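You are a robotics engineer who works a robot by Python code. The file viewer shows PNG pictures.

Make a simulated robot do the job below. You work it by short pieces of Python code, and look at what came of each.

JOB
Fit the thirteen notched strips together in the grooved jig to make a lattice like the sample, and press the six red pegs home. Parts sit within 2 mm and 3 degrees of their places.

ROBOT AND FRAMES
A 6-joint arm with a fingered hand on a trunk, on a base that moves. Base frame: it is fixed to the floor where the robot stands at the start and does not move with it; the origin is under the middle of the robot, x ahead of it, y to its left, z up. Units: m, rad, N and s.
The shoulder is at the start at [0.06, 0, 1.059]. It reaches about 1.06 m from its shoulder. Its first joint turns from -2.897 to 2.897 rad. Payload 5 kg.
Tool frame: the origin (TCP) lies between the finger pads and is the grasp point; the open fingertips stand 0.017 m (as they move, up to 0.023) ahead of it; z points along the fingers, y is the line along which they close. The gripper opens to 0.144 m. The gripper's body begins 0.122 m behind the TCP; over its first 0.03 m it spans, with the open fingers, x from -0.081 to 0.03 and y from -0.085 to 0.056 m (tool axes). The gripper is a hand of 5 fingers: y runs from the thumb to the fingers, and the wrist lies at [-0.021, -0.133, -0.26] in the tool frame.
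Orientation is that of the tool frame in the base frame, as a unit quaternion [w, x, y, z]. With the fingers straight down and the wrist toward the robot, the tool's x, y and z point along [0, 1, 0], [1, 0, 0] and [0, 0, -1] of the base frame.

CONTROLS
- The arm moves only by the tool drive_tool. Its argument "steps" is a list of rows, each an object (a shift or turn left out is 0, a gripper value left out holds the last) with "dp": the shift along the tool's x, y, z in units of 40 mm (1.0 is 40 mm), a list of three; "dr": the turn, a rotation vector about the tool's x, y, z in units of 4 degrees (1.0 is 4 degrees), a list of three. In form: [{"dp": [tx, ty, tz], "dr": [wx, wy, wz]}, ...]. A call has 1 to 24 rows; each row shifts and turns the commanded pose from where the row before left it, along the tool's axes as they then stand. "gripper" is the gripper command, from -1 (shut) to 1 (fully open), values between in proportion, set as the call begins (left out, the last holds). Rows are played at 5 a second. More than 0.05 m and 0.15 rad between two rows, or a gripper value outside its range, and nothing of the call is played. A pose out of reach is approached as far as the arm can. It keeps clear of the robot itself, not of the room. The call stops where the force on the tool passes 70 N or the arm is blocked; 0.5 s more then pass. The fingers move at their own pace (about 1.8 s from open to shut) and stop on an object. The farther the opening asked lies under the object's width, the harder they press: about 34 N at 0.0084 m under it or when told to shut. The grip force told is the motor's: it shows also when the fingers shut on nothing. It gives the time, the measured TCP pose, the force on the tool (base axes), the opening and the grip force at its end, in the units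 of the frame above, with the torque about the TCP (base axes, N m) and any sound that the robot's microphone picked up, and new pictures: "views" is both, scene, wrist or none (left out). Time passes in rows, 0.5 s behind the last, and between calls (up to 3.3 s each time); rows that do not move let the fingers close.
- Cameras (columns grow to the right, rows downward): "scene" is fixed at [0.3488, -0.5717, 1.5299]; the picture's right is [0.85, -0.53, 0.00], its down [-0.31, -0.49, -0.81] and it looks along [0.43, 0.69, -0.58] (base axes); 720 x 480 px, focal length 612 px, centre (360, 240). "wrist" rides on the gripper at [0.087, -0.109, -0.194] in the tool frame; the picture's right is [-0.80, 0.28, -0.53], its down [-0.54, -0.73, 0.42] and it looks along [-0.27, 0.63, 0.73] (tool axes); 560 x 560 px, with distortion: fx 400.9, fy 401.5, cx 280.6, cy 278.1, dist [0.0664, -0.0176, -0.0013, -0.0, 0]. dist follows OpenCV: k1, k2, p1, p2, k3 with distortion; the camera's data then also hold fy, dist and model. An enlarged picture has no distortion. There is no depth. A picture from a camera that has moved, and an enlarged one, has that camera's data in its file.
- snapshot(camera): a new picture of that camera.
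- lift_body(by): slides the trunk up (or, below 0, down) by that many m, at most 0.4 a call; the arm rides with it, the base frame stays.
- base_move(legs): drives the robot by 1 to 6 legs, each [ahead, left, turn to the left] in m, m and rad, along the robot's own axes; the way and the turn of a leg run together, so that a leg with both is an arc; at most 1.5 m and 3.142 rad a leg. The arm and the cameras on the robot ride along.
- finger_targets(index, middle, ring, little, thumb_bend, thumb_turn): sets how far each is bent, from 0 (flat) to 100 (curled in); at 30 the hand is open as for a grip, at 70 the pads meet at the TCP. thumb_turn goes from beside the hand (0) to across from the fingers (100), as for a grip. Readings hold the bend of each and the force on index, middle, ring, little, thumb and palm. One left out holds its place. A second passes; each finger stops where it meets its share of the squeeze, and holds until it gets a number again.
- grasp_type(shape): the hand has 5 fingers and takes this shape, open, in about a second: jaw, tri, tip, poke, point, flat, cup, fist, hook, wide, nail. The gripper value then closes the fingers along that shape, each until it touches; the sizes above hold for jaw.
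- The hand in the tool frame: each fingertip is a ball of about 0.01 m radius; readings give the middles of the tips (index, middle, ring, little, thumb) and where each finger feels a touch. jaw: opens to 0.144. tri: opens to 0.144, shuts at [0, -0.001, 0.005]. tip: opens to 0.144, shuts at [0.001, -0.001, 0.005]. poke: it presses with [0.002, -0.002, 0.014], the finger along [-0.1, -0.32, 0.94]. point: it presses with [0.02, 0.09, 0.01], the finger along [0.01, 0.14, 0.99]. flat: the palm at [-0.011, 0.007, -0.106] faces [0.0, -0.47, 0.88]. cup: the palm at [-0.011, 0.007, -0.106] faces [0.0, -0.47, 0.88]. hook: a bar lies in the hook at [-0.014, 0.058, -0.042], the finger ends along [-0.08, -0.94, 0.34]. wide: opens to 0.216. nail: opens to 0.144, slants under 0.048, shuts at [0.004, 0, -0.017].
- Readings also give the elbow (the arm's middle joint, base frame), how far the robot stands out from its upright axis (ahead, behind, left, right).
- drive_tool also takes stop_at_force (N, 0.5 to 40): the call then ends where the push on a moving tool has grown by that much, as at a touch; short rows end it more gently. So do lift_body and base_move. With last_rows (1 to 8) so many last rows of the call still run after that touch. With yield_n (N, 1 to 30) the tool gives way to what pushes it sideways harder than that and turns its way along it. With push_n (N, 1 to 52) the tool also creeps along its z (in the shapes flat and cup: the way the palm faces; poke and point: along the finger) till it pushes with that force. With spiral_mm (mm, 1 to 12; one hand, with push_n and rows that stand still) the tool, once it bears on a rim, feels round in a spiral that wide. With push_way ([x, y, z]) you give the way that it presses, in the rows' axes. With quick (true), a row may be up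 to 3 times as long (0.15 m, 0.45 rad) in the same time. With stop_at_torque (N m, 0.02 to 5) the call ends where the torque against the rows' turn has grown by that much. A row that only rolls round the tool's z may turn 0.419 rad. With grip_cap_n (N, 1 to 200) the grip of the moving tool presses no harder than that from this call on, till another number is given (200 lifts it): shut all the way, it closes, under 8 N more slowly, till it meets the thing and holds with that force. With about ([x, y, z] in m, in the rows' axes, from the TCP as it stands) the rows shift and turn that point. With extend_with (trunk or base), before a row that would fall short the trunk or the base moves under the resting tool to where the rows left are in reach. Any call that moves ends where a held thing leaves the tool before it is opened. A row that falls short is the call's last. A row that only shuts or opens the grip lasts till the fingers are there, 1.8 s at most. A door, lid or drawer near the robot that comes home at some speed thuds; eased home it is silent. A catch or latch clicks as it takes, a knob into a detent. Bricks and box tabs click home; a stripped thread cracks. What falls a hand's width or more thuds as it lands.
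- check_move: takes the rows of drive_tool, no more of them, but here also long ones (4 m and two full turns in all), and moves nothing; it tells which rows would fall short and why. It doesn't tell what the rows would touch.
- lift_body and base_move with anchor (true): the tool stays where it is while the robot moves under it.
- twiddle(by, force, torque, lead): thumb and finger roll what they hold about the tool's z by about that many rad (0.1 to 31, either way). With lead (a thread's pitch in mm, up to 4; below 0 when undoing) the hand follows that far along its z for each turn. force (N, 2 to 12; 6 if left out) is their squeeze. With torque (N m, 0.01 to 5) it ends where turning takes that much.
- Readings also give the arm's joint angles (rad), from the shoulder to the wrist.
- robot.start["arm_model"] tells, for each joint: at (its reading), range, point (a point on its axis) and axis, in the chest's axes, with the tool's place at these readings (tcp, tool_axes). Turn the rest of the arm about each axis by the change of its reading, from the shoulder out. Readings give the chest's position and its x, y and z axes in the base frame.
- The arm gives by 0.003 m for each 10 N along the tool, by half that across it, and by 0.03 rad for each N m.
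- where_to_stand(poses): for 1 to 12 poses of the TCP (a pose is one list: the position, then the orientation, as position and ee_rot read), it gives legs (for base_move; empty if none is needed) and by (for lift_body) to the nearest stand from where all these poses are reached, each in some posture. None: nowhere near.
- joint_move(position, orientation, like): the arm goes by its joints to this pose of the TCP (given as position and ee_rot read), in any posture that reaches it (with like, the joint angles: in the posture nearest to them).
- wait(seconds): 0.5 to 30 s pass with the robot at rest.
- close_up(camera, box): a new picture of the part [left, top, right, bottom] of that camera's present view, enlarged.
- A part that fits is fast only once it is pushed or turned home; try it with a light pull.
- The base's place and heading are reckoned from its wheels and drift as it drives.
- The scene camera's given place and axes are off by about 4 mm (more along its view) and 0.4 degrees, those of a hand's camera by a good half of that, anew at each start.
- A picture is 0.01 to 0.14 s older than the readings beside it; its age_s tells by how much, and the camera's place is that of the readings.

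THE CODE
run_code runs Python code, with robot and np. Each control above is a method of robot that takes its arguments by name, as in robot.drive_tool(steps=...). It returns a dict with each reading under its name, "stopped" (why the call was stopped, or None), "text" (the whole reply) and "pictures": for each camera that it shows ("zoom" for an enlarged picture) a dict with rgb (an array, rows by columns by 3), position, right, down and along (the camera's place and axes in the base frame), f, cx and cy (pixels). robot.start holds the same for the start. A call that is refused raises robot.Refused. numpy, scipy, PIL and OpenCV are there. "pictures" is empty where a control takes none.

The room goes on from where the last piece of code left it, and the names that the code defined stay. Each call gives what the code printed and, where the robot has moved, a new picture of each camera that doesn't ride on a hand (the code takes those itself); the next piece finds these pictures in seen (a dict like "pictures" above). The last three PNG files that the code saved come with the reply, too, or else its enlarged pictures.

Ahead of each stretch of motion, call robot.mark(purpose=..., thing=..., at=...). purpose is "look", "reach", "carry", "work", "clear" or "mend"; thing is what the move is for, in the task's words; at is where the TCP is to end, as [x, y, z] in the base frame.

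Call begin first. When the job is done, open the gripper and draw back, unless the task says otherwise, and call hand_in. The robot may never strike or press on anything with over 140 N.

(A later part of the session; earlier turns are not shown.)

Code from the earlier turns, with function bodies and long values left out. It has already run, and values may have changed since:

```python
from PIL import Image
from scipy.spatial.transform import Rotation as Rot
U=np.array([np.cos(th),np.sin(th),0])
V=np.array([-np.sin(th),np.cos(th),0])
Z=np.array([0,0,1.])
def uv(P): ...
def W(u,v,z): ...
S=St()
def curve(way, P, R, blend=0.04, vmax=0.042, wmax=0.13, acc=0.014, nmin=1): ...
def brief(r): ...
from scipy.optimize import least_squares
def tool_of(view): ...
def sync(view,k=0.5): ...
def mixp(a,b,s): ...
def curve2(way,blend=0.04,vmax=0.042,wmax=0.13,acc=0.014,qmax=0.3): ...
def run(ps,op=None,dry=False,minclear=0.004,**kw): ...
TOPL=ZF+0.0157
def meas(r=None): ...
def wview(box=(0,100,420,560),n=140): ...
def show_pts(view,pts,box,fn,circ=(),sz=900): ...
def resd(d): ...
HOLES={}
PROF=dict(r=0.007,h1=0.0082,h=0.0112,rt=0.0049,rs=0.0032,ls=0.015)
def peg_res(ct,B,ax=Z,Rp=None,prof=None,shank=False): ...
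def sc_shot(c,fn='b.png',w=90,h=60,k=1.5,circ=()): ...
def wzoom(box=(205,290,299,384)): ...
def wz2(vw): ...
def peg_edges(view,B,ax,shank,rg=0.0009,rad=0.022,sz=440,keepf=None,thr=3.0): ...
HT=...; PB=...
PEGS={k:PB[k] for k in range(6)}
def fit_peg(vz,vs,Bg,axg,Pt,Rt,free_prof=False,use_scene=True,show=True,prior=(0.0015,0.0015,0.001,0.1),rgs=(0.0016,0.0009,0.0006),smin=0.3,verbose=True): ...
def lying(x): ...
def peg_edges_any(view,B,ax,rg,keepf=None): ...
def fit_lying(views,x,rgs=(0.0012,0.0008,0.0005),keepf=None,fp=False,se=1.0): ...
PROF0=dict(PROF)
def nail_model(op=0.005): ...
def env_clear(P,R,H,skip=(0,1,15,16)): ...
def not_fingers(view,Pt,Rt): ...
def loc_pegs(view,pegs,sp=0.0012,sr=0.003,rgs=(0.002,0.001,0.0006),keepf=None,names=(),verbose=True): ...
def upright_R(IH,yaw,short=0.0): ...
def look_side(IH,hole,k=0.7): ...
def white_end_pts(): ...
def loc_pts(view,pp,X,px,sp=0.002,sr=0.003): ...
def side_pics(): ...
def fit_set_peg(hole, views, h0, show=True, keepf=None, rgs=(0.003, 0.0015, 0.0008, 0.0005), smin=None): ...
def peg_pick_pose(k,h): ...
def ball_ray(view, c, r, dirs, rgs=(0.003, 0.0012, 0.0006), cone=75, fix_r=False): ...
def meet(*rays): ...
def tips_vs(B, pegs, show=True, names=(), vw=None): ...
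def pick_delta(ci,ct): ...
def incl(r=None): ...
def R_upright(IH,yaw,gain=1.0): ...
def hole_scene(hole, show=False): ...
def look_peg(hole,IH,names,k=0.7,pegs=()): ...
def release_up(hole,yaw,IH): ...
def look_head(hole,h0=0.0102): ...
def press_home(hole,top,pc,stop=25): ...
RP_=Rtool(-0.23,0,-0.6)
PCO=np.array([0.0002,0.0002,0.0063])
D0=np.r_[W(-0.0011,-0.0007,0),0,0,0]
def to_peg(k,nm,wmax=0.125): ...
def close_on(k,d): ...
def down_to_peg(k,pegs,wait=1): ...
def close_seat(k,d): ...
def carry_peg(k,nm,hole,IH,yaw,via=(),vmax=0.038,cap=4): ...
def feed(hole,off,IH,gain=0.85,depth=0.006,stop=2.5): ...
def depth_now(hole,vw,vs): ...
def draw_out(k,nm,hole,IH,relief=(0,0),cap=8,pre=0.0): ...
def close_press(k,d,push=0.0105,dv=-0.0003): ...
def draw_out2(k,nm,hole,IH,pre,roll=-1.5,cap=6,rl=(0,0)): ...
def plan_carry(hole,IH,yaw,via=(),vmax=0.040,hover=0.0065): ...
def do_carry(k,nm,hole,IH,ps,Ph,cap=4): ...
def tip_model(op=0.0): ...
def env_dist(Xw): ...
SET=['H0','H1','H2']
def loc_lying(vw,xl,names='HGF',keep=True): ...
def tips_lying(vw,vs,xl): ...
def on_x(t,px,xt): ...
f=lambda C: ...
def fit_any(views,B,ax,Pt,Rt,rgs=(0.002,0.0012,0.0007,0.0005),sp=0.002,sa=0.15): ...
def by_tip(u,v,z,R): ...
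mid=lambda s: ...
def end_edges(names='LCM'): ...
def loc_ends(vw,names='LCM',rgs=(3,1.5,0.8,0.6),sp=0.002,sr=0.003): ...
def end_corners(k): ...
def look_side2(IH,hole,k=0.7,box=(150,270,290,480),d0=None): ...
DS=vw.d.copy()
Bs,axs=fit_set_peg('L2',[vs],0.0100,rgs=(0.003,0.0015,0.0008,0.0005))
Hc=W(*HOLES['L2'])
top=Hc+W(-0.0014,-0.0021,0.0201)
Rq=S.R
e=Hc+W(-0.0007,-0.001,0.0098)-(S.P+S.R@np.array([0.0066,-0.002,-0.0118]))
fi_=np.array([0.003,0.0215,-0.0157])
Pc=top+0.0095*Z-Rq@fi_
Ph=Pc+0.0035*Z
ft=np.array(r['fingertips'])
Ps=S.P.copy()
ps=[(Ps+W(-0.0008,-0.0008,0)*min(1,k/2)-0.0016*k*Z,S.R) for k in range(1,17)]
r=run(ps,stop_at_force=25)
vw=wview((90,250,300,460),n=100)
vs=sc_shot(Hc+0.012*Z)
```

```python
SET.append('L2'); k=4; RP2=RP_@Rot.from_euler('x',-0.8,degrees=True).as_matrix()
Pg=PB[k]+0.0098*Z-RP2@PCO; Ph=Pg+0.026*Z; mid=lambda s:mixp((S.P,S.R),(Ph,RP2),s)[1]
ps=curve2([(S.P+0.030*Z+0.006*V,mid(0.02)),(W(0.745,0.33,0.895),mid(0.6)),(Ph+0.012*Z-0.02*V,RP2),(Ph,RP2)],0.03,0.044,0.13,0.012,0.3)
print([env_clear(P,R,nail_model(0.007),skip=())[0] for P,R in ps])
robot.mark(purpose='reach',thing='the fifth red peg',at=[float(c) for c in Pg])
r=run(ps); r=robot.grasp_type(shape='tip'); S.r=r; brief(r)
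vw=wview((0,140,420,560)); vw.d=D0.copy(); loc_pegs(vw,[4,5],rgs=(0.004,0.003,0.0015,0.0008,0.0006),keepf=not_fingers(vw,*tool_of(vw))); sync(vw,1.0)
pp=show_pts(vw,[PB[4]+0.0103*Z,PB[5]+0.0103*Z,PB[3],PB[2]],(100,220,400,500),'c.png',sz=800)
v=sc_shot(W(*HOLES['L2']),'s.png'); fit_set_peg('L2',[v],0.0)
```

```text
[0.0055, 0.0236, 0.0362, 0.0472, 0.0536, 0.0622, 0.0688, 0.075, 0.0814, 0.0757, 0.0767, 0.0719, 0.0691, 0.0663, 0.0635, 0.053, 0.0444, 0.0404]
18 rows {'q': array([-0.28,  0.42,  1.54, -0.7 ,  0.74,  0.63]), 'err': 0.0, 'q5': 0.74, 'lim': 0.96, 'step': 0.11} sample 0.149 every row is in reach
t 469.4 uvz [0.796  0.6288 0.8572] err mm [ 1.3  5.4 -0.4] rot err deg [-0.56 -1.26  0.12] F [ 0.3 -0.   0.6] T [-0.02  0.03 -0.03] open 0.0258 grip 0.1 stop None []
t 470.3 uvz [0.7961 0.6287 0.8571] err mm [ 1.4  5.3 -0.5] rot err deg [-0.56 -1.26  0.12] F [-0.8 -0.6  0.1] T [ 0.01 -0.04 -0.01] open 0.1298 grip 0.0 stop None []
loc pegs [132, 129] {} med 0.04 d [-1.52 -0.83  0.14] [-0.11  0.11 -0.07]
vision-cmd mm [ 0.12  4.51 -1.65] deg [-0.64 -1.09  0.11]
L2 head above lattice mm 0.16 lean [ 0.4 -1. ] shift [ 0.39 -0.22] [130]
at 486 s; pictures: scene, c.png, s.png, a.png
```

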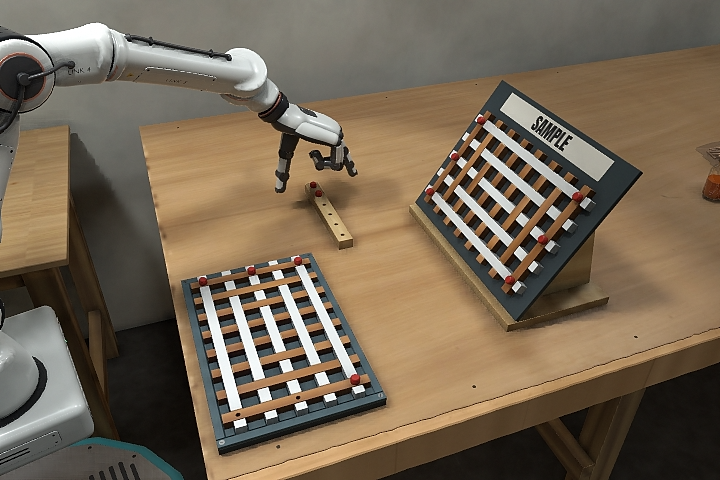

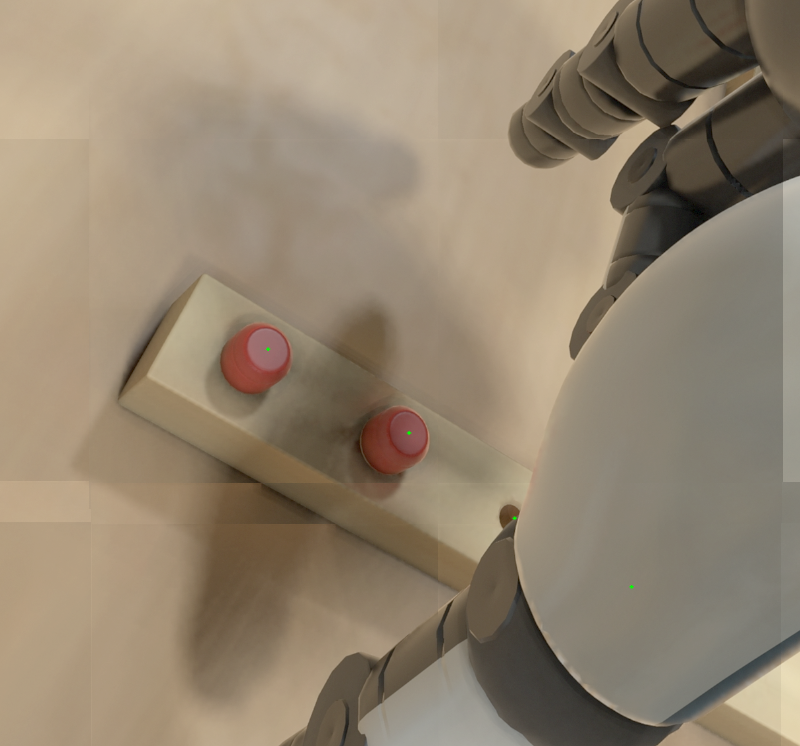

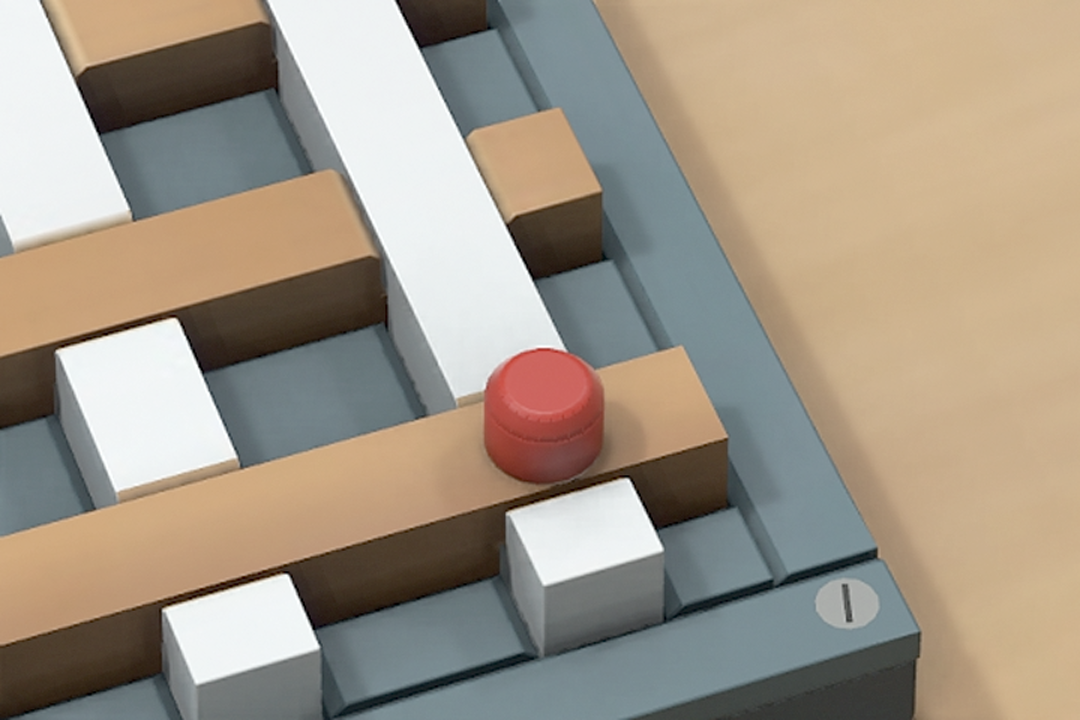

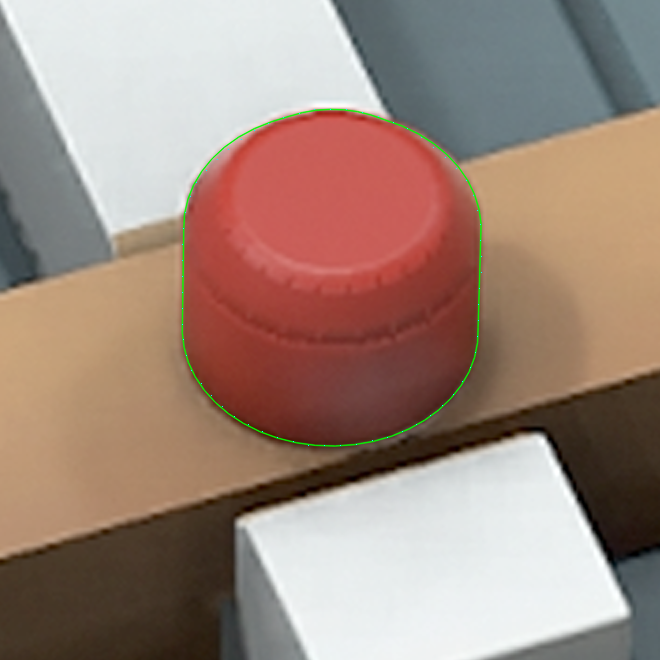

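```python
def down_to_peg2(k,pegs,slow=False):
    Pd=PB[k]+0.0112*Z-RP2@PCO-0.0002*V
    ps=curve([(Pd+0.013*Z,RP2),(Pd,RP2)],S.P,S.R,vmax=0.0036 if slow else 0.005,acc=0.002,blend=0.003)
    r=run(ps+[ps[-1]],op=0.021,stop_at_force=3,grip_cap_n=6); print(r.get('touch'),r['fingertips'][0],r['fingertips'][4])
    ci,ct,vw,vs=tips_vs(PB[k],pegs); sync(vw,0.5); d=pick_delta(ci,ct)+0.0004*Z; print('to go',(uv(d)*1000).round(2)); return d
d=down_to_peg2(4,[4,5],slow=True)
```

```text
9 rows {'q': array([-0.28,  0.45,  1.57, -0.73,  0.68,  0.69]), 'err': 0.0, 'q5': 0.68, 'lim': 1.0, 'step': 0.01} sample 0.1536 every row is in reach
t 490.6 uvz [0.7953 0.6223 0.8321] err mm [ 0.6 -1.  -0.9] rot err deg [ 0.08 -0.3   0.06] F [0.1 0.  0. ] T [-0.05 -0.01  0.  ] open 0.0228 grip 0.1 stop None []
[[0.0012, 0.0068, 0.0059], None, None, None, None] [0.0006, 0.0151, 0.0036] [0.0013, -0.0197, 0.0028]
loc pegs [73, 128] {} med 0.08 d [-1.94 -0.63  1.09] [-0.29  0.11  0.31]
index from peg [15.9 -1.5 10.5] thumb [-19.7  -0.9   9.7] miss 0.22 bias [0.6 1.1 1.8] [0.6 0.3 2.6]
vision-cmd mm [-0.05 -2.35 -1.96] deg [-0.13 -0.11  0.39]
to go [ 1.11  1.23 -0.19]
at 491 s; pictures: scene, b.png, a.png
```

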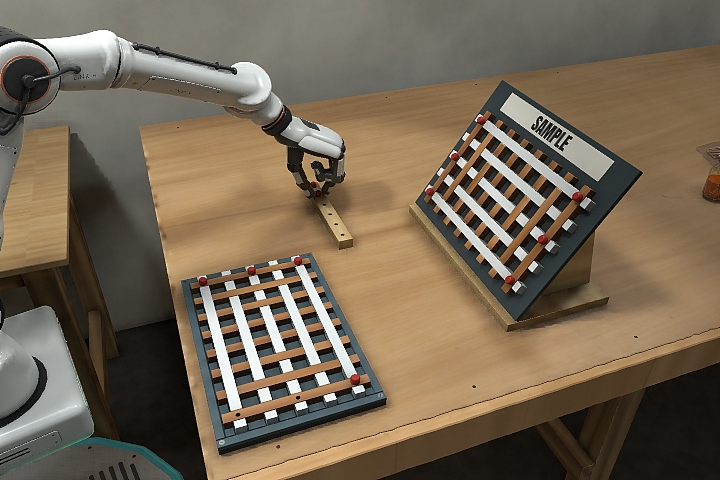

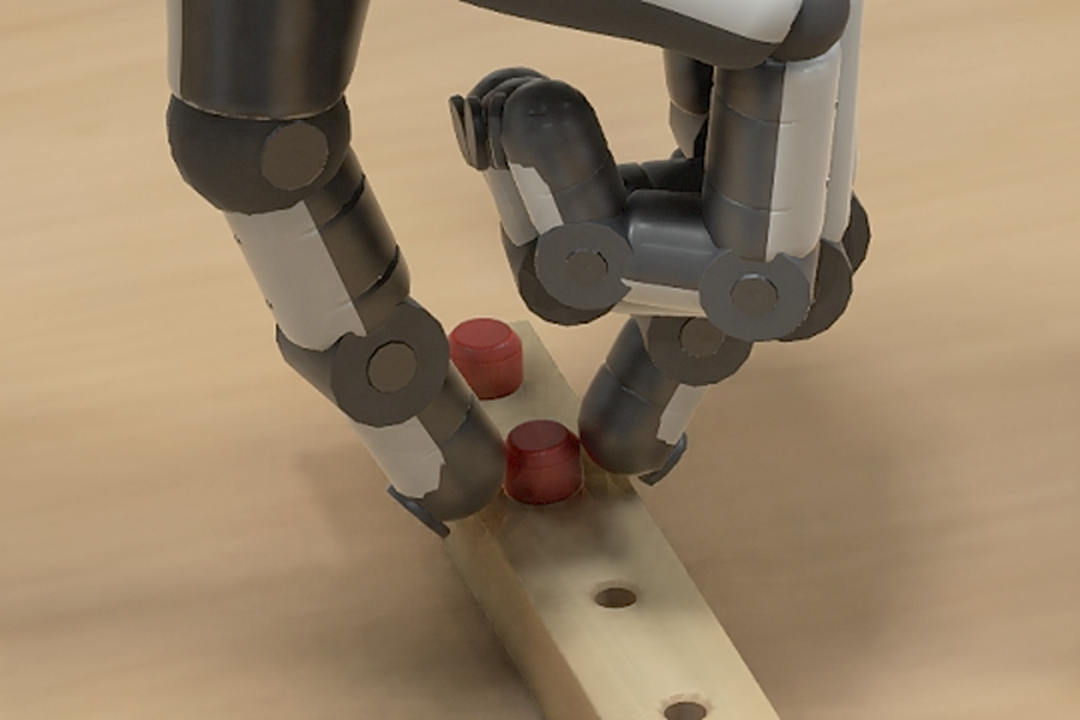

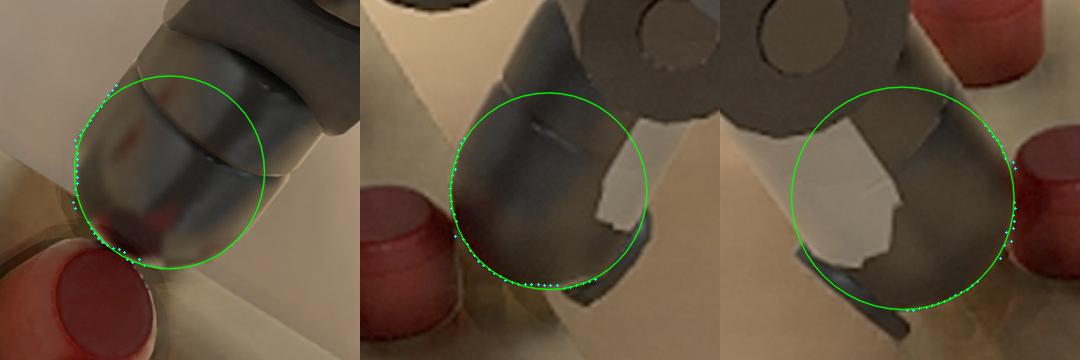

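```python
def close_press(k,d,push=0.0085,R=None):
    R=S.R if R is None else R; Pg=S.P+d+(S.R-R)@PCO
    ps=[(Pg,R)]*4+[(Pg-push*j/4*Z,R) for j in range(1,5)]
    r=run(ps,op=0.0); print(r.get('touch'),r['finger forces'],r['fingertips'][0],r['fingertips'][4],incl())
    pegs=[j for j in range(k,min(6,k+3))]
    ci,ct,vw,vs=tips_vs(PB[k],pegs); Pt,Rt=tool_of(vw); print('vision-cmd',(uv(Pt-S.P)*1000).round(1))
    return ci,ct,((PB[k]-Pt)@Rt,Z@Rt),vw
ci,ct,IH,vw=close_press(4,W(0.0004,0.0008,0.0004),R=S.R@Rot.from_euler('x',0.8,degrees=True).as_matrix()); print(IH)
```

```text
8 rows {'q': array([-0.28,  0.46,  1.56, -0.71,  0.68,  0.68]), 'err': 0.0, 'q5': 0.67, 'lim': 0.99, 'step': 0.05} sample 0.1492 every row is in reach
t 492.9 uvz [0.7971 0.6224 0.8318] err mm [ 1.9 -0.5  7.9] rot err deg [ 0.51 -0.6  -0.23] F [-0.7 -2.4 12.6] T [0.01 0.03 0.01] open 0.006 grip 5.5 stop None []
[[0.0016, 0.0077, 0.0082], None, None, None, [0.0013, -0.0083, 0.0077]] [10.6, 0.0, 0.0, 0.0, 10.6, 0.0] [0.0006, 0.0143, 0.0059] [-0.001, -0.0153, 0.0047] [(19.0, 9.0, 7.1), (23.0, 18.0, 8.0)]
loc pegs [51, 128] {} med 0.08 d [-0.77  0.22  0.59] [-0.08  0.03 -0.05]
index from peg [15.9 -0.6  9.1] thumb [-14.7  -2.1  10. ] miss 1.12 bias [0.1 1.3 2. ] [0.1 0.4 1.7]
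vision-cmd [-0.  -0.5  8.3]
(array([ 0.0012, -0.0005,  0.0167]), array([ 0.0052,  0.0208, -0.9998]))
at 493 s; pictures: scene, b.png, a.png
```

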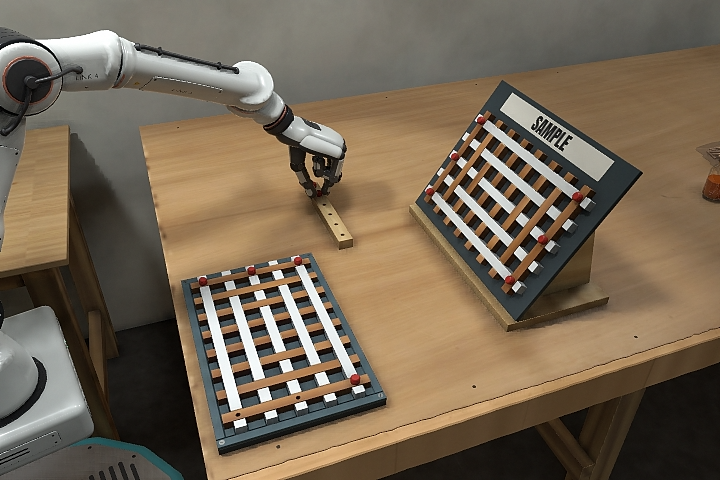

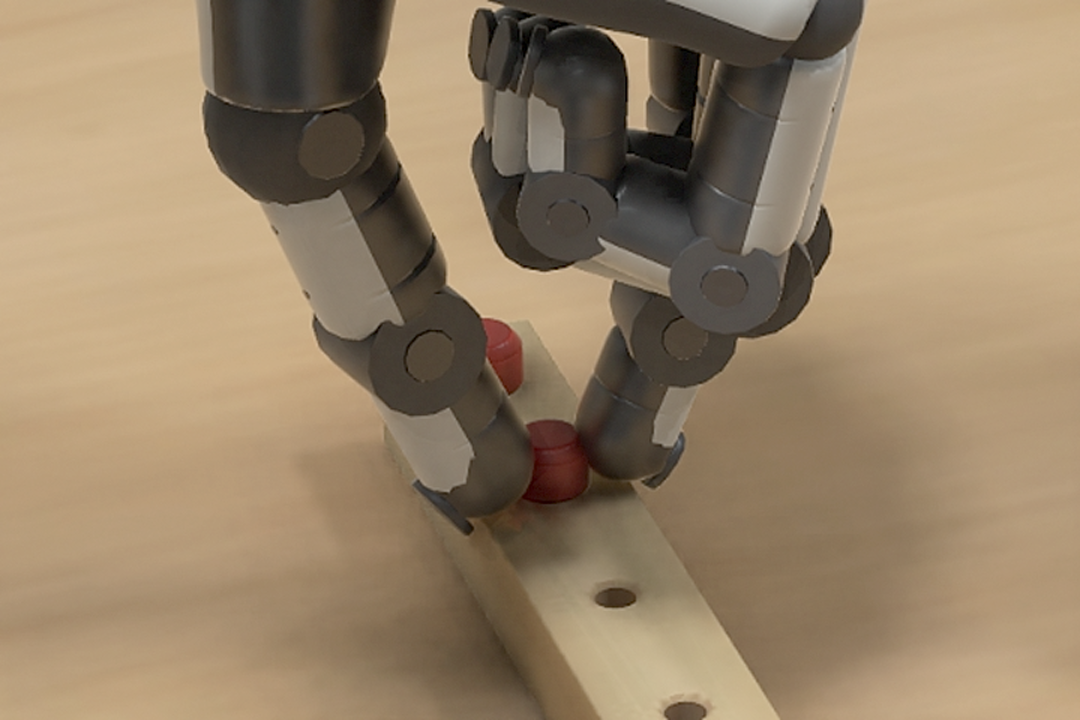

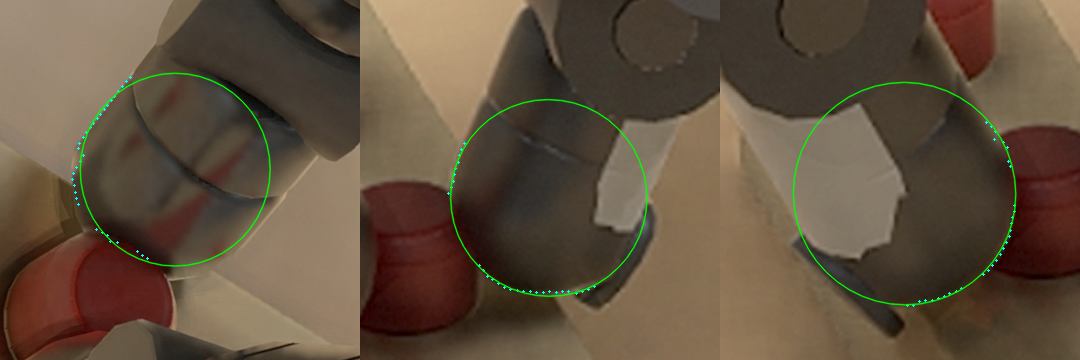

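```python
Pn=S.P+0.0085*Z+W(-0.0003,0.0024,0.0006)
ps=[(S.P+0.006*Z,S.R),(S.P+0.009*Z+W(0,0.0008,0),S.R),(Pn,S.R),(Pn,S.R)]
r=run(ps,op=0.021); print(r.get('touch'),r['fingertips'][0],r['fingertips'][4])
ci,ct,vw,vs=tips_vs(PB[4],[4,5]); Pt,Rt=tool_of(vw); print('vision-cmd',(uv(Pt-S.P)*1000).round(1))
vz=wzoom((205,300,299,394)); vz.d=vw.d.copy(); HOLES['tmp']=uv(PB[4]); Image.open('a.png').save('c.png'); Bs,axs=fit_set_peg('tmp',[vz,vs],0.0,keepf=not_fingers(vz,Pt,Rt),rgs=(0.0015,0.0008,0.0005))
print('peg in tool',((Bs+axs*0.008-Pt)@Rt*1000).round(1))
```

```text
4 rows {'q': array([-0.28,  0.46,  1.54, -0.7 ,  0.7 ,  0.66]), 'err': 0.0, 'q5': 0.68, 'lim': 1.0, 'step': 0.01} sample 0.1513 every row is in reach
t 494.1 uvz [0.795  0.6256 0.8335] err mm [0.2 0.3 0.5] rot err deg [ 0.32 -0.3  -0.07] F [-0.7  0.2 -0.5] T [ 0.01 -0.04 -0.01] open 0.0229 grip 0.1 stop None []
None [0.0014, 0.0209, 0.0062] [0.0001, -0.0226, 0.0053]
loc pegs [103, 127] {} med 0.08 d [-1.67 -0.02  1.49] [-0.28  0.05  0.22]
index from peg [22.9  1.3 10. ] thumb [-23.   -0.1  10.9] miss 0.05 bias [-1.4  2.7  1.4] [-1.4  0.3  0.8]
vision-cmd [-0.6 -0.4 -0.2]
tmp head above lattice mm 0.08 lean [-1.5 -0.1] shift [-0.25  0.1 ] [106, 117]
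peg in tool [-1.2  0.2  9.3]
at 494 s; pictures: scene, b.png, c.png, a.png
```

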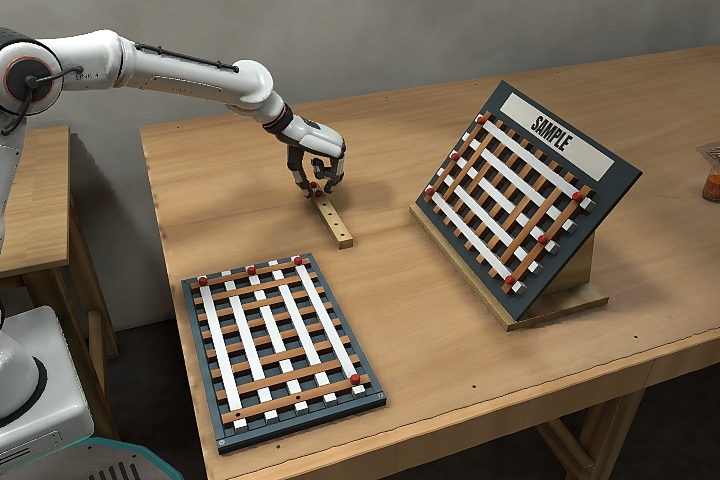

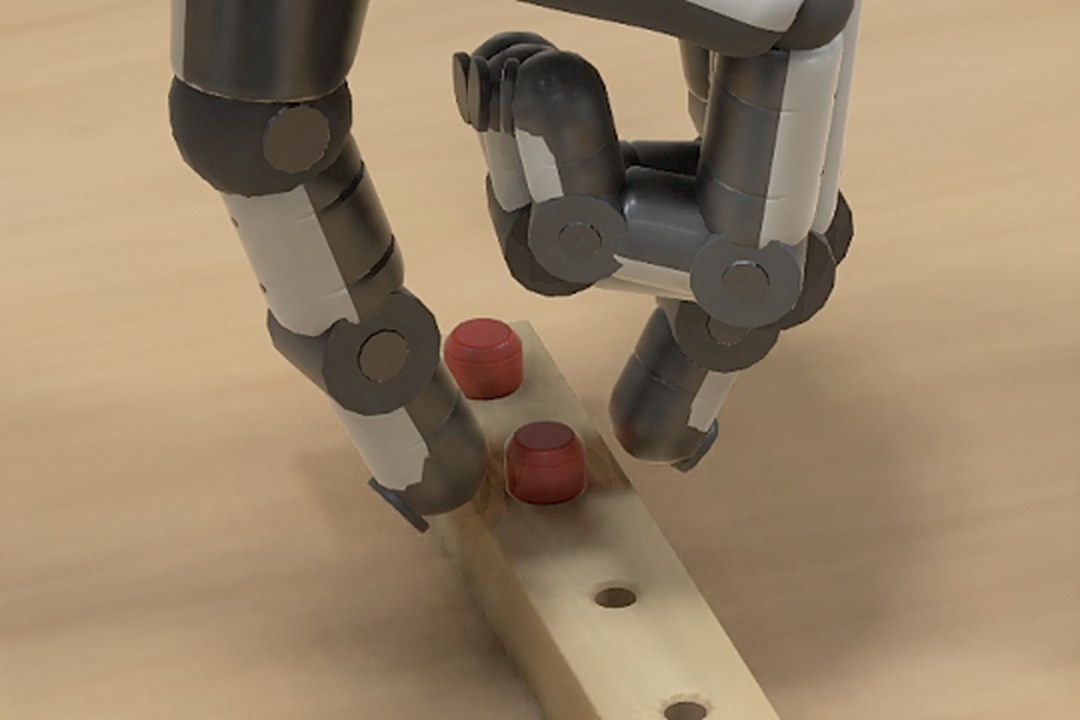

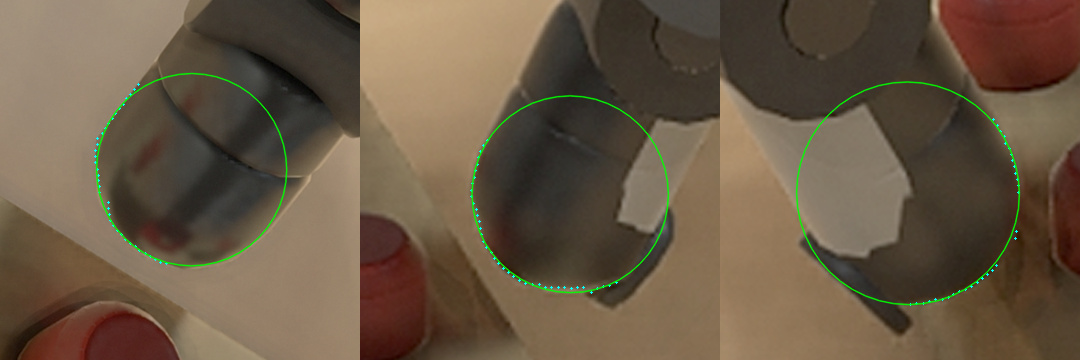

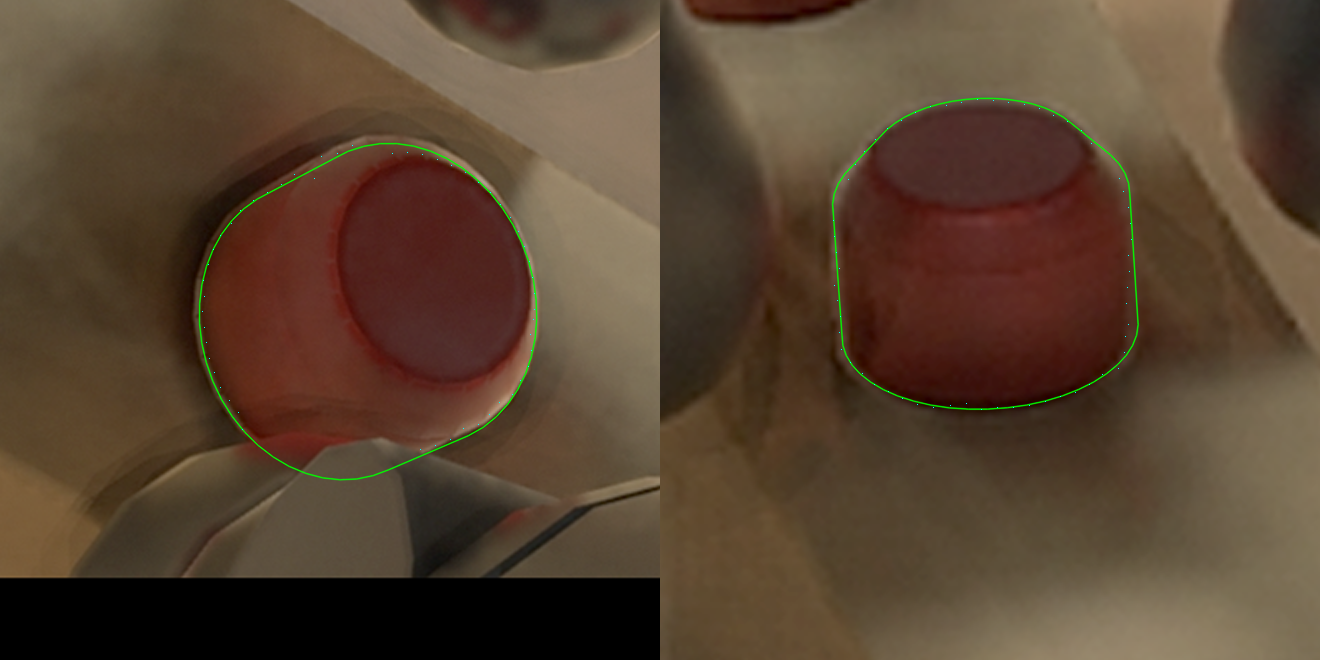

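```python
ci,ct,IH,vw=close_press(4,W(-0.0010,-0.0008,0.0002)); print(IH)
```

```text
8 rows {'q': array([-0.28,  0.46,  1.57, -0.72,  0.68,  0.68]), 'err': 0.0, 'q5': 0.68, 'lim': 1.0, 'step': 0.01} sample 0.1512 every row is in reach
t 496.2 uvz [0.7953 0.6252 0.8313] err mm [1.4 0.7 6.6] rot err deg [ 0.26 -0.55  0.02] F [-0.5 -1.3 11.6] T [0.01 0.01 0.  ] open 0.0098 grip 5.9 stop None []
[[0.0004, 0.0094, 0.0079], None, None, None, [-0.0005, -0.0078, 0.0077]] [8.9, 0.0, 0.0, 0.0, 9.7, 0.0] [0.0008, 0.0154, 0.0061] [-0.0009, -0.0148, 0.0044] [(17.0, -4.0, 6.3), (25.0, 3.0, 7.7)]
loc pegs [44, 126] {} med 0.08 d [-1.1  -0.45  0.25] [-0.07  0.07 -0.11]
index from peg [15.5  2.3  8.9] thumb [-14.9   0.6  10. ] miss 0.13 bias [0.2 0.4 1. ] [0.2 0.2 1.1]
vision-cmd [0.8 0.5 6.5]
(array([-0.0014,  0.0001,  0.0158]), array([ 0.004 ,  0.0186, -0.9998]))
at 496 s; pictures: scene, b.png, a.png
```

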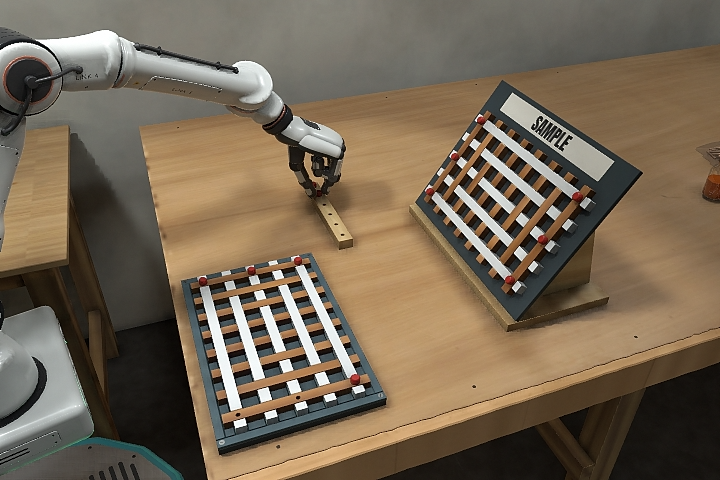

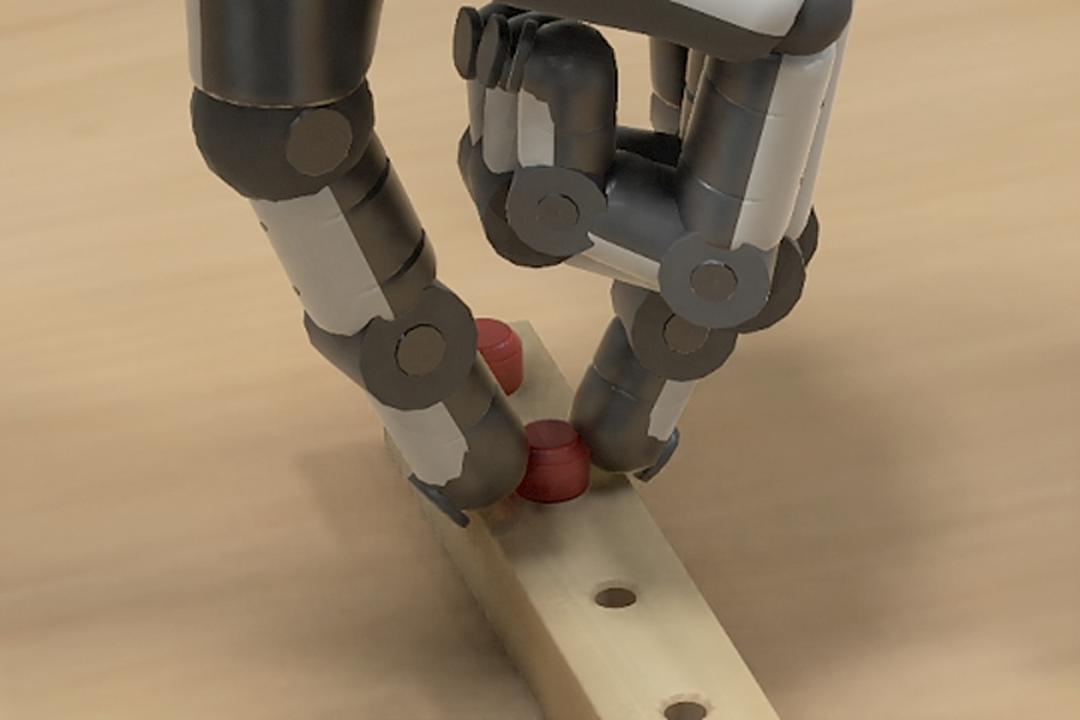

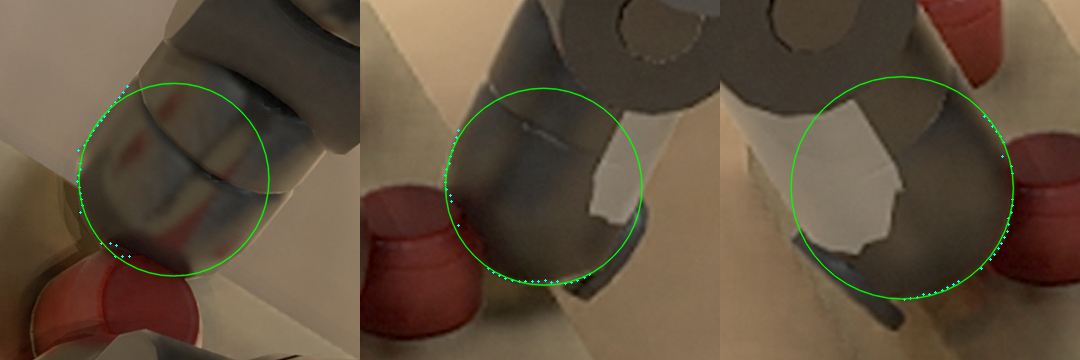

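```python
def draw_seat(k,nm,hole,IH,pre,rl=(0,0),end=0.009,sh=-1):
    Ps=S.P.copy(); rl=W(rl[0],rl[1],0)
    rows=[(0.6*pre,0),(pre+0.002,0),(pre+0.009,0),(pre+0.016,0),(pre+0.0187,0.0008),(pre+0.019,0.006),(pre+0.0172,0.0095),(pre+0.014,0.010),(pre+(0.014+end)/2,0.010),(pre+end,0.010)]
    ps=[(Ps+rl*min(1,dz/pre)+dz*Z+sh*s*V,S.R) for dz,s in rows]
    robot.mark(purpose='carry',thing='the %s red peg'%nm,at=[float(c) for c in W(*HOLES[hole])+0.020*Z])
    r=run(ps); print(r.get('touch'),r['finger forces'],r['fingertips'][0],r['fingertips'][4],incl())
    pegs=[j for j in range(k+1,min(6,k+3))]
    vw=wview((0,140,420,560)); vw.d=D0.copy()
    if pegs: loc_pegs(vw,pegs)
    Pt,Rt=tool_of(vw); print('vision-cmd',(uv(Pt-S.P)*1000).round(1)); vz=wz2(vw); Bg=Pt+Rt@np.r_[IH[0][:2],0]; Bg[2]=HT+PROF['ls']; vs=sc_shot(Bg)
    if r['stopped']: return IH,vw
    B,ax=fit_peg(vz,vs,Bg,Z,Pt,Rt,smin=-2,rgs=(0.003,0.0015,0.0008,0.0005),prior=(0.002,0.002,0.002,0.15)); print('tip over holder %.1f'%(1000*((B-ax*PROF['ls'])[2]-HT)))
    return ((B-Pt)@Rt,ax@Rt),vw
IH,vw=draw_seat(4,'fifth','L1',IH,0.0065); Image.new('RGB',(8,8)).save('c.png')
```

```text
10 rows {'q': array([-0.26,  0.44,  1.56, -0.69,  0.7 ,  0.63]), 'err': 0.0, 'q5': 0.68, 'lim': 1.0, 'step': 0.02} sample 0.1525 every row is in reach
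t 497.7 uvz [0.7953 0.6245 0.8476] err mm [1.5 0.2 0. ] rot err deg [ 0.56 -0.19 -0.14] F [0.4 0.4 0.1] T [-0.04 -0.03  0.03] open 0.0003 grip 5.8 stop stopped in row 6: the held thing left the tool; the commanded pose is now the measured one []
None [0.1, 0.1, 0.0, 0.0, 0.0, 0.0] [0.0016, 0.01, 0.0059] [0.0003, -0.0097, 0.0044] []
loc pegs [123] {} med 0.04 d [-0.51 -0.96 -0.26] [-0.06  0.05 -0.05]
vision-cmd [ 0.7  0.3 -1.6]
at 498 s; pictures: scene, b.png, c.png
```

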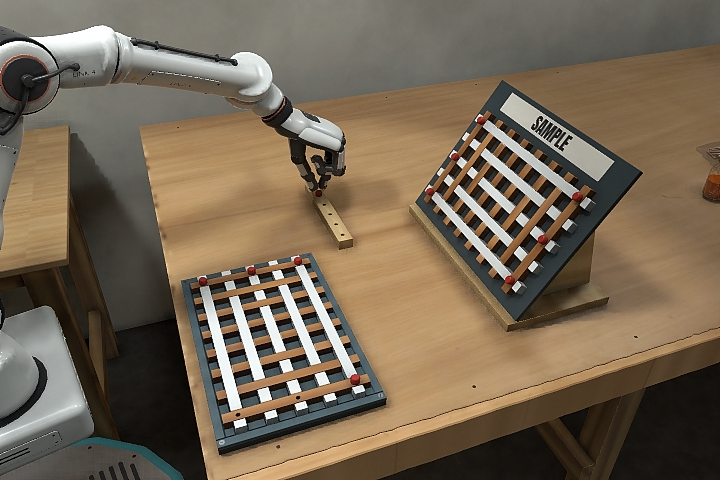

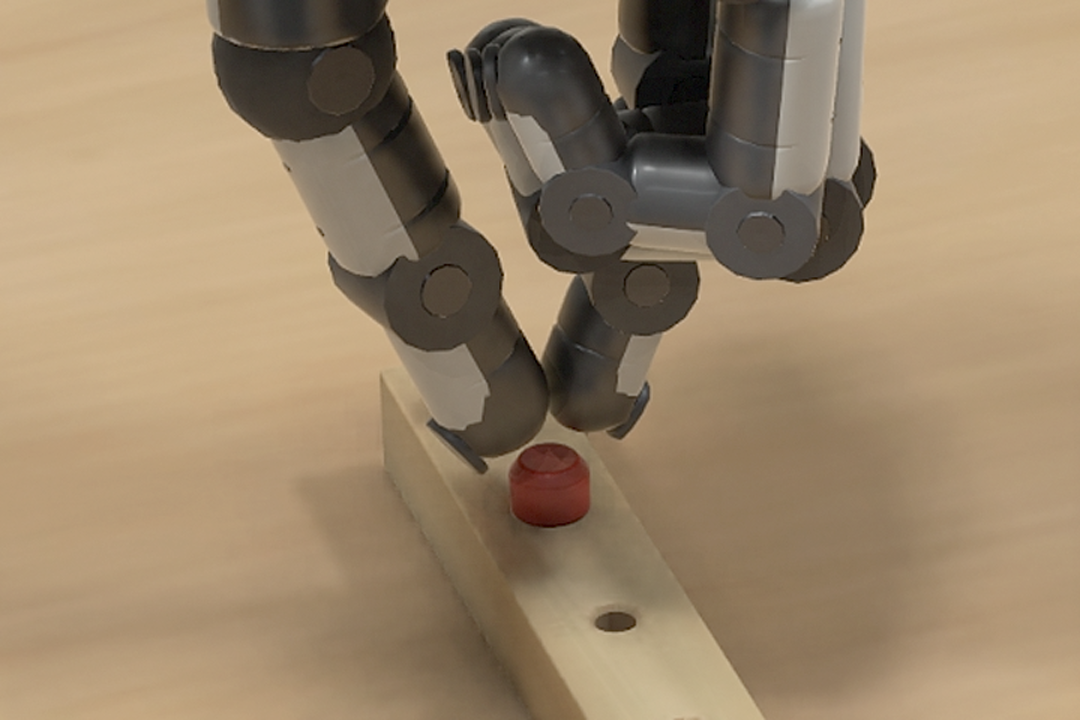

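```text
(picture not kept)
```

```python
robot.mark(purpose='mend',thing='the fifth red peg, gripped anew',at=[float(c) for c in PB[4]+0.016*Z])
S.P,S.R=meas(S.r); sync(vw,0.8)
RP2=RP_@Rot.from_euler('x',-0.5,degrees=True).as_matrix()
def down_to_peg2(k,pegs,wait=1):
    Pd=PB[k]+0.0112*Z-RP2@PCO+0.0003*V-0.0005*U
    ps=[(S.P,S.R)]*wait+curve([(Pd+0.6*(S.P-Pd)[2]*Z,RP2),(Pd,RP2)],S.P,S.R,vmax=0.005,acc=0.002,blend=0.003)
    r=run(ps+[ps[-1]],op=0.021,stop_at_force=3); print(r.get('touch'),r['fingertips'][0],r['fingertips'][4])
    ci,ct,vw,vs=tips_vs(PB[k],pegs); sync(vw,0.5); print('centre u %.2f v %.2f z %.2f'%(500*(ci[0]+ct[0])+0.65,1000*ci[1]-0.55,500*(ci[2]+ct[2]))); return ci,ct
ci,ct=down_to_peg2(4,[4,5])
```

```text
vision-cmd mm [-0.77  0.13 -1.63] deg [-0.32  0.1   0.08]
7 rows {'q': array([-0.28,  0.45,  1.57, -0.72,  0.68,  0.68]), 'err': 0.0, 'q5': 0.68, 'lim': 1.0, 'step': 0.02} sample 0.154 every row is in reach
t 499.9 uvz [0.7953 0.6241 0.8334] err mm [1.1 0.4 0.4] rot err deg [-0.04 -0.21  0.29] F [-0.2  0.3  0.3] T [-0.02 -0.01 -0.01] open 0.021 grip 0.1 stop None []
None [0.0011, 0.018, 0.0051] [-0.0001, -0.0224, 0.0037]
loc pegs [93, 130] {} med 0.14 d [-1.89 -0.04  1.17] [ 0.    0.09 -0.4 ]
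index from peg [17.4  1.6 12.3] thumb [-22.    0.7  11.1] miss 1.56 bias [-0.5  1.   1.7] [-0.5  2.   3.4]
vision-cmd mm [-0.94  0.99  1.14] deg [-0.02 -0.17 -0.15]
centre u -1.65 v 1.06 z 11.71
at 500 s; pictures: scene, b.png, a.png
```

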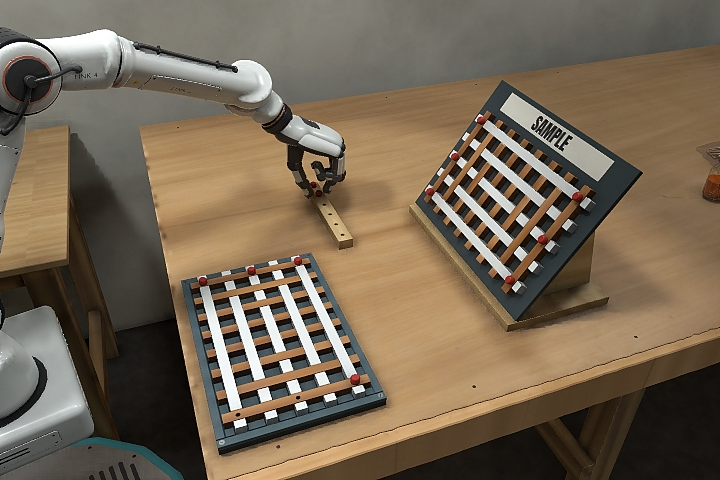

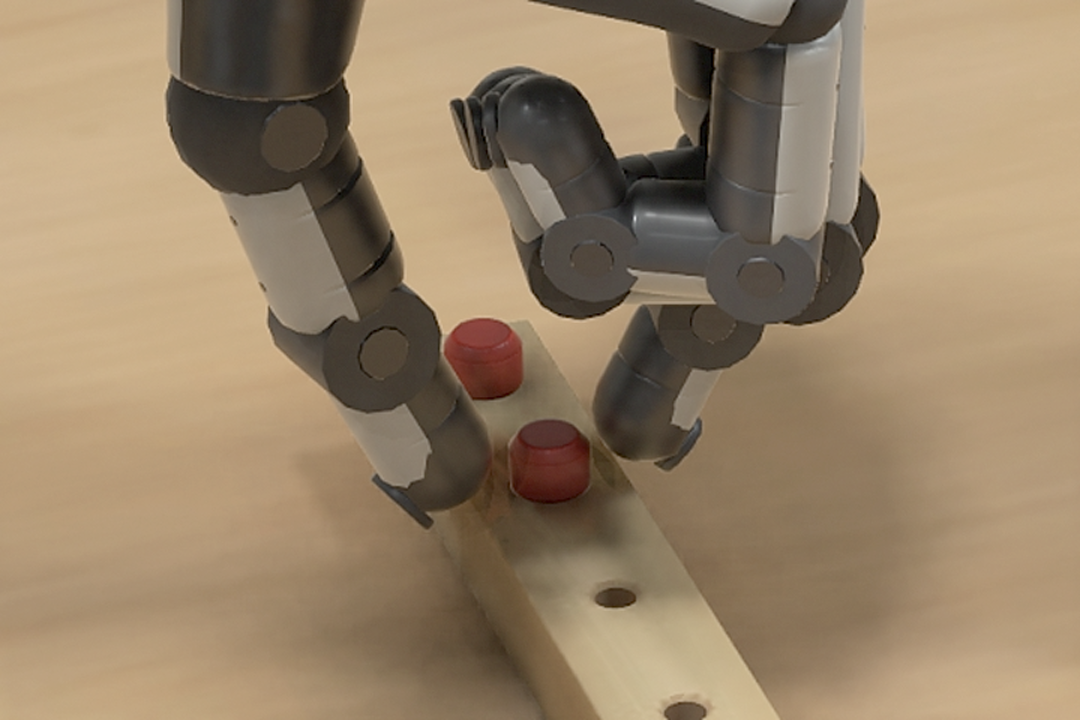

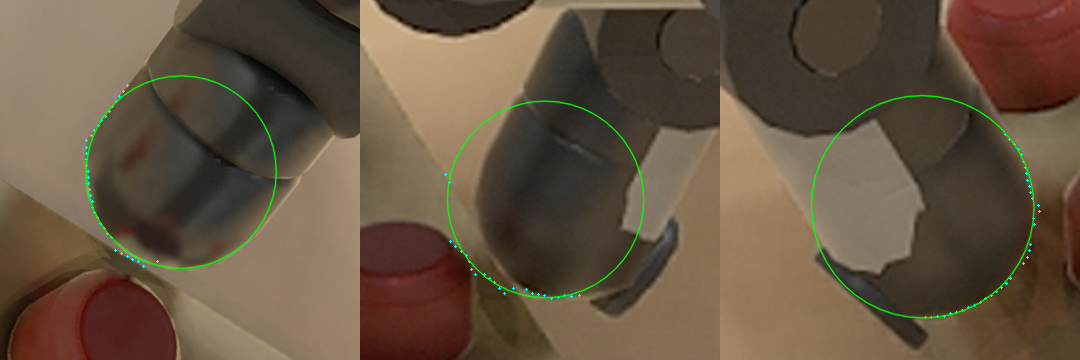

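```python
def peg_now(k,vs):
    x=np.zeros(2)
    for rg in (0.002,0.001,0.0005):
        c=peg_edges(vs,PB[k]+W(x[0],x[1],0),Z,False,rg)
        x=least_squares(lambda y:peg_res(c,PB[k]+W(y[0],y[1],0),prof=PROF0)/0.00015,x,loss='cauchy',x_scale=0.001).x
    PEGS[k]=PB[k]+W(x[0],x[1],0); print('peg off its hole mm',(x*1000).round(2))
def tips2(k,pegs,open_=True):
    vs=sc_shot(PB[k]+0.01*Z)
    if open_: peg_now(k,vs)
    vw=wview((0,140,420,560)); vw.d=D0.copy(); loc_pegs(vw,pegs,rgs=(0.003,0.0015,0.0008,0.0006),keepf=not_fingers(vw,*tool_of(vw)))
    Pt,Rt=tool_of(vw); ft=np.array(S.r['fingertips']); vz=wzoom((230,290,324,384)); vz.d=vw.d.copy(); bias=np.array([0,0.0009,0.0013])
    ci,ct_=Pt+Rt@(ft[0]+bias),Pt+Rt@(ft[4]+bias)
    a=ball_ray(vz,ci,0.0095,Rt@np.array([0.6,-0.2,0.7]),cone=70,fix_r=True,rgs=(0.002,0.001,0.0006))
    ci=a[0]+a[1]*(((ci-a[0])@Rt[:,2])/(a[1]@Rt[:,2])); best=None
    for du in (-0.001,0,0.001,0.002):
        b=ball_ray(vs,ci+du*U,0.0098,Rt@np.array([0,-0.8,0.6]),fix_r=True,rgs=(0.001,0.0008,0.0005)); C,e=meet(a[:2],b[:2])
        if best is None or e[0]<best[1][0]: best=(C,e,b)
    Ci,e,b=best; c=ball_ray(vs,ct_,0.0111,Rt@np.array([0,0.8,0.6]),cone=65,fix_r=True); o_,d_=c[:2]; kk=((Ci-0.0011*Rt[:,0]-o_)@Rt[:,0])/(d_@Rt[:,0]); Ct=o_+kk*d_
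    ci,ct=uv(Ci-PB[k]),uv(Ct-PB[k]); print('index',(ci*1000).round(1),'thumb',(ct*1000).round(1),'miss %.2f'%(2000*e[0]),'index in tool',((Ci-Pt)@Rt*1000).round(1),'thumb',((Ct-Pt)@Rt*1000).round(1))
    print('centre u %.2f v %.2f z %.2f'%(500*(ci[0]+ct[0])+0.65,1000*ci[1]-0.55,500*(ci[2]+ct[2])),'vision-cmd',(uv(Pt-S.P)*1000).round(1))
    Image.fromarray(np.hstack([a[3],b[3],c[3]])).save('a.png'); return ci,ct,vw
ci,ct,vw=tips2(4,[4,5])
```

```text
peg off its hole mm [0.48 0.52]
loc pegs [105, 128] {} med 0.06 d [-1.27 -0.74 -0.3 ] [-0.04  0.09 -0.1 ]
index [19.6  1.4 10.9] thumb [-22.    0.3  11.3] miss 0.37 index in tool [ 0.6 20.1  6.8] thumb [ -0.5 -21.4   5.4]
centre u -0.57 v 0.84 z 11.10 vision-cmd [ 0.6  0.2 -0.8]
at 500 s; pictures: b.png, a.png
```

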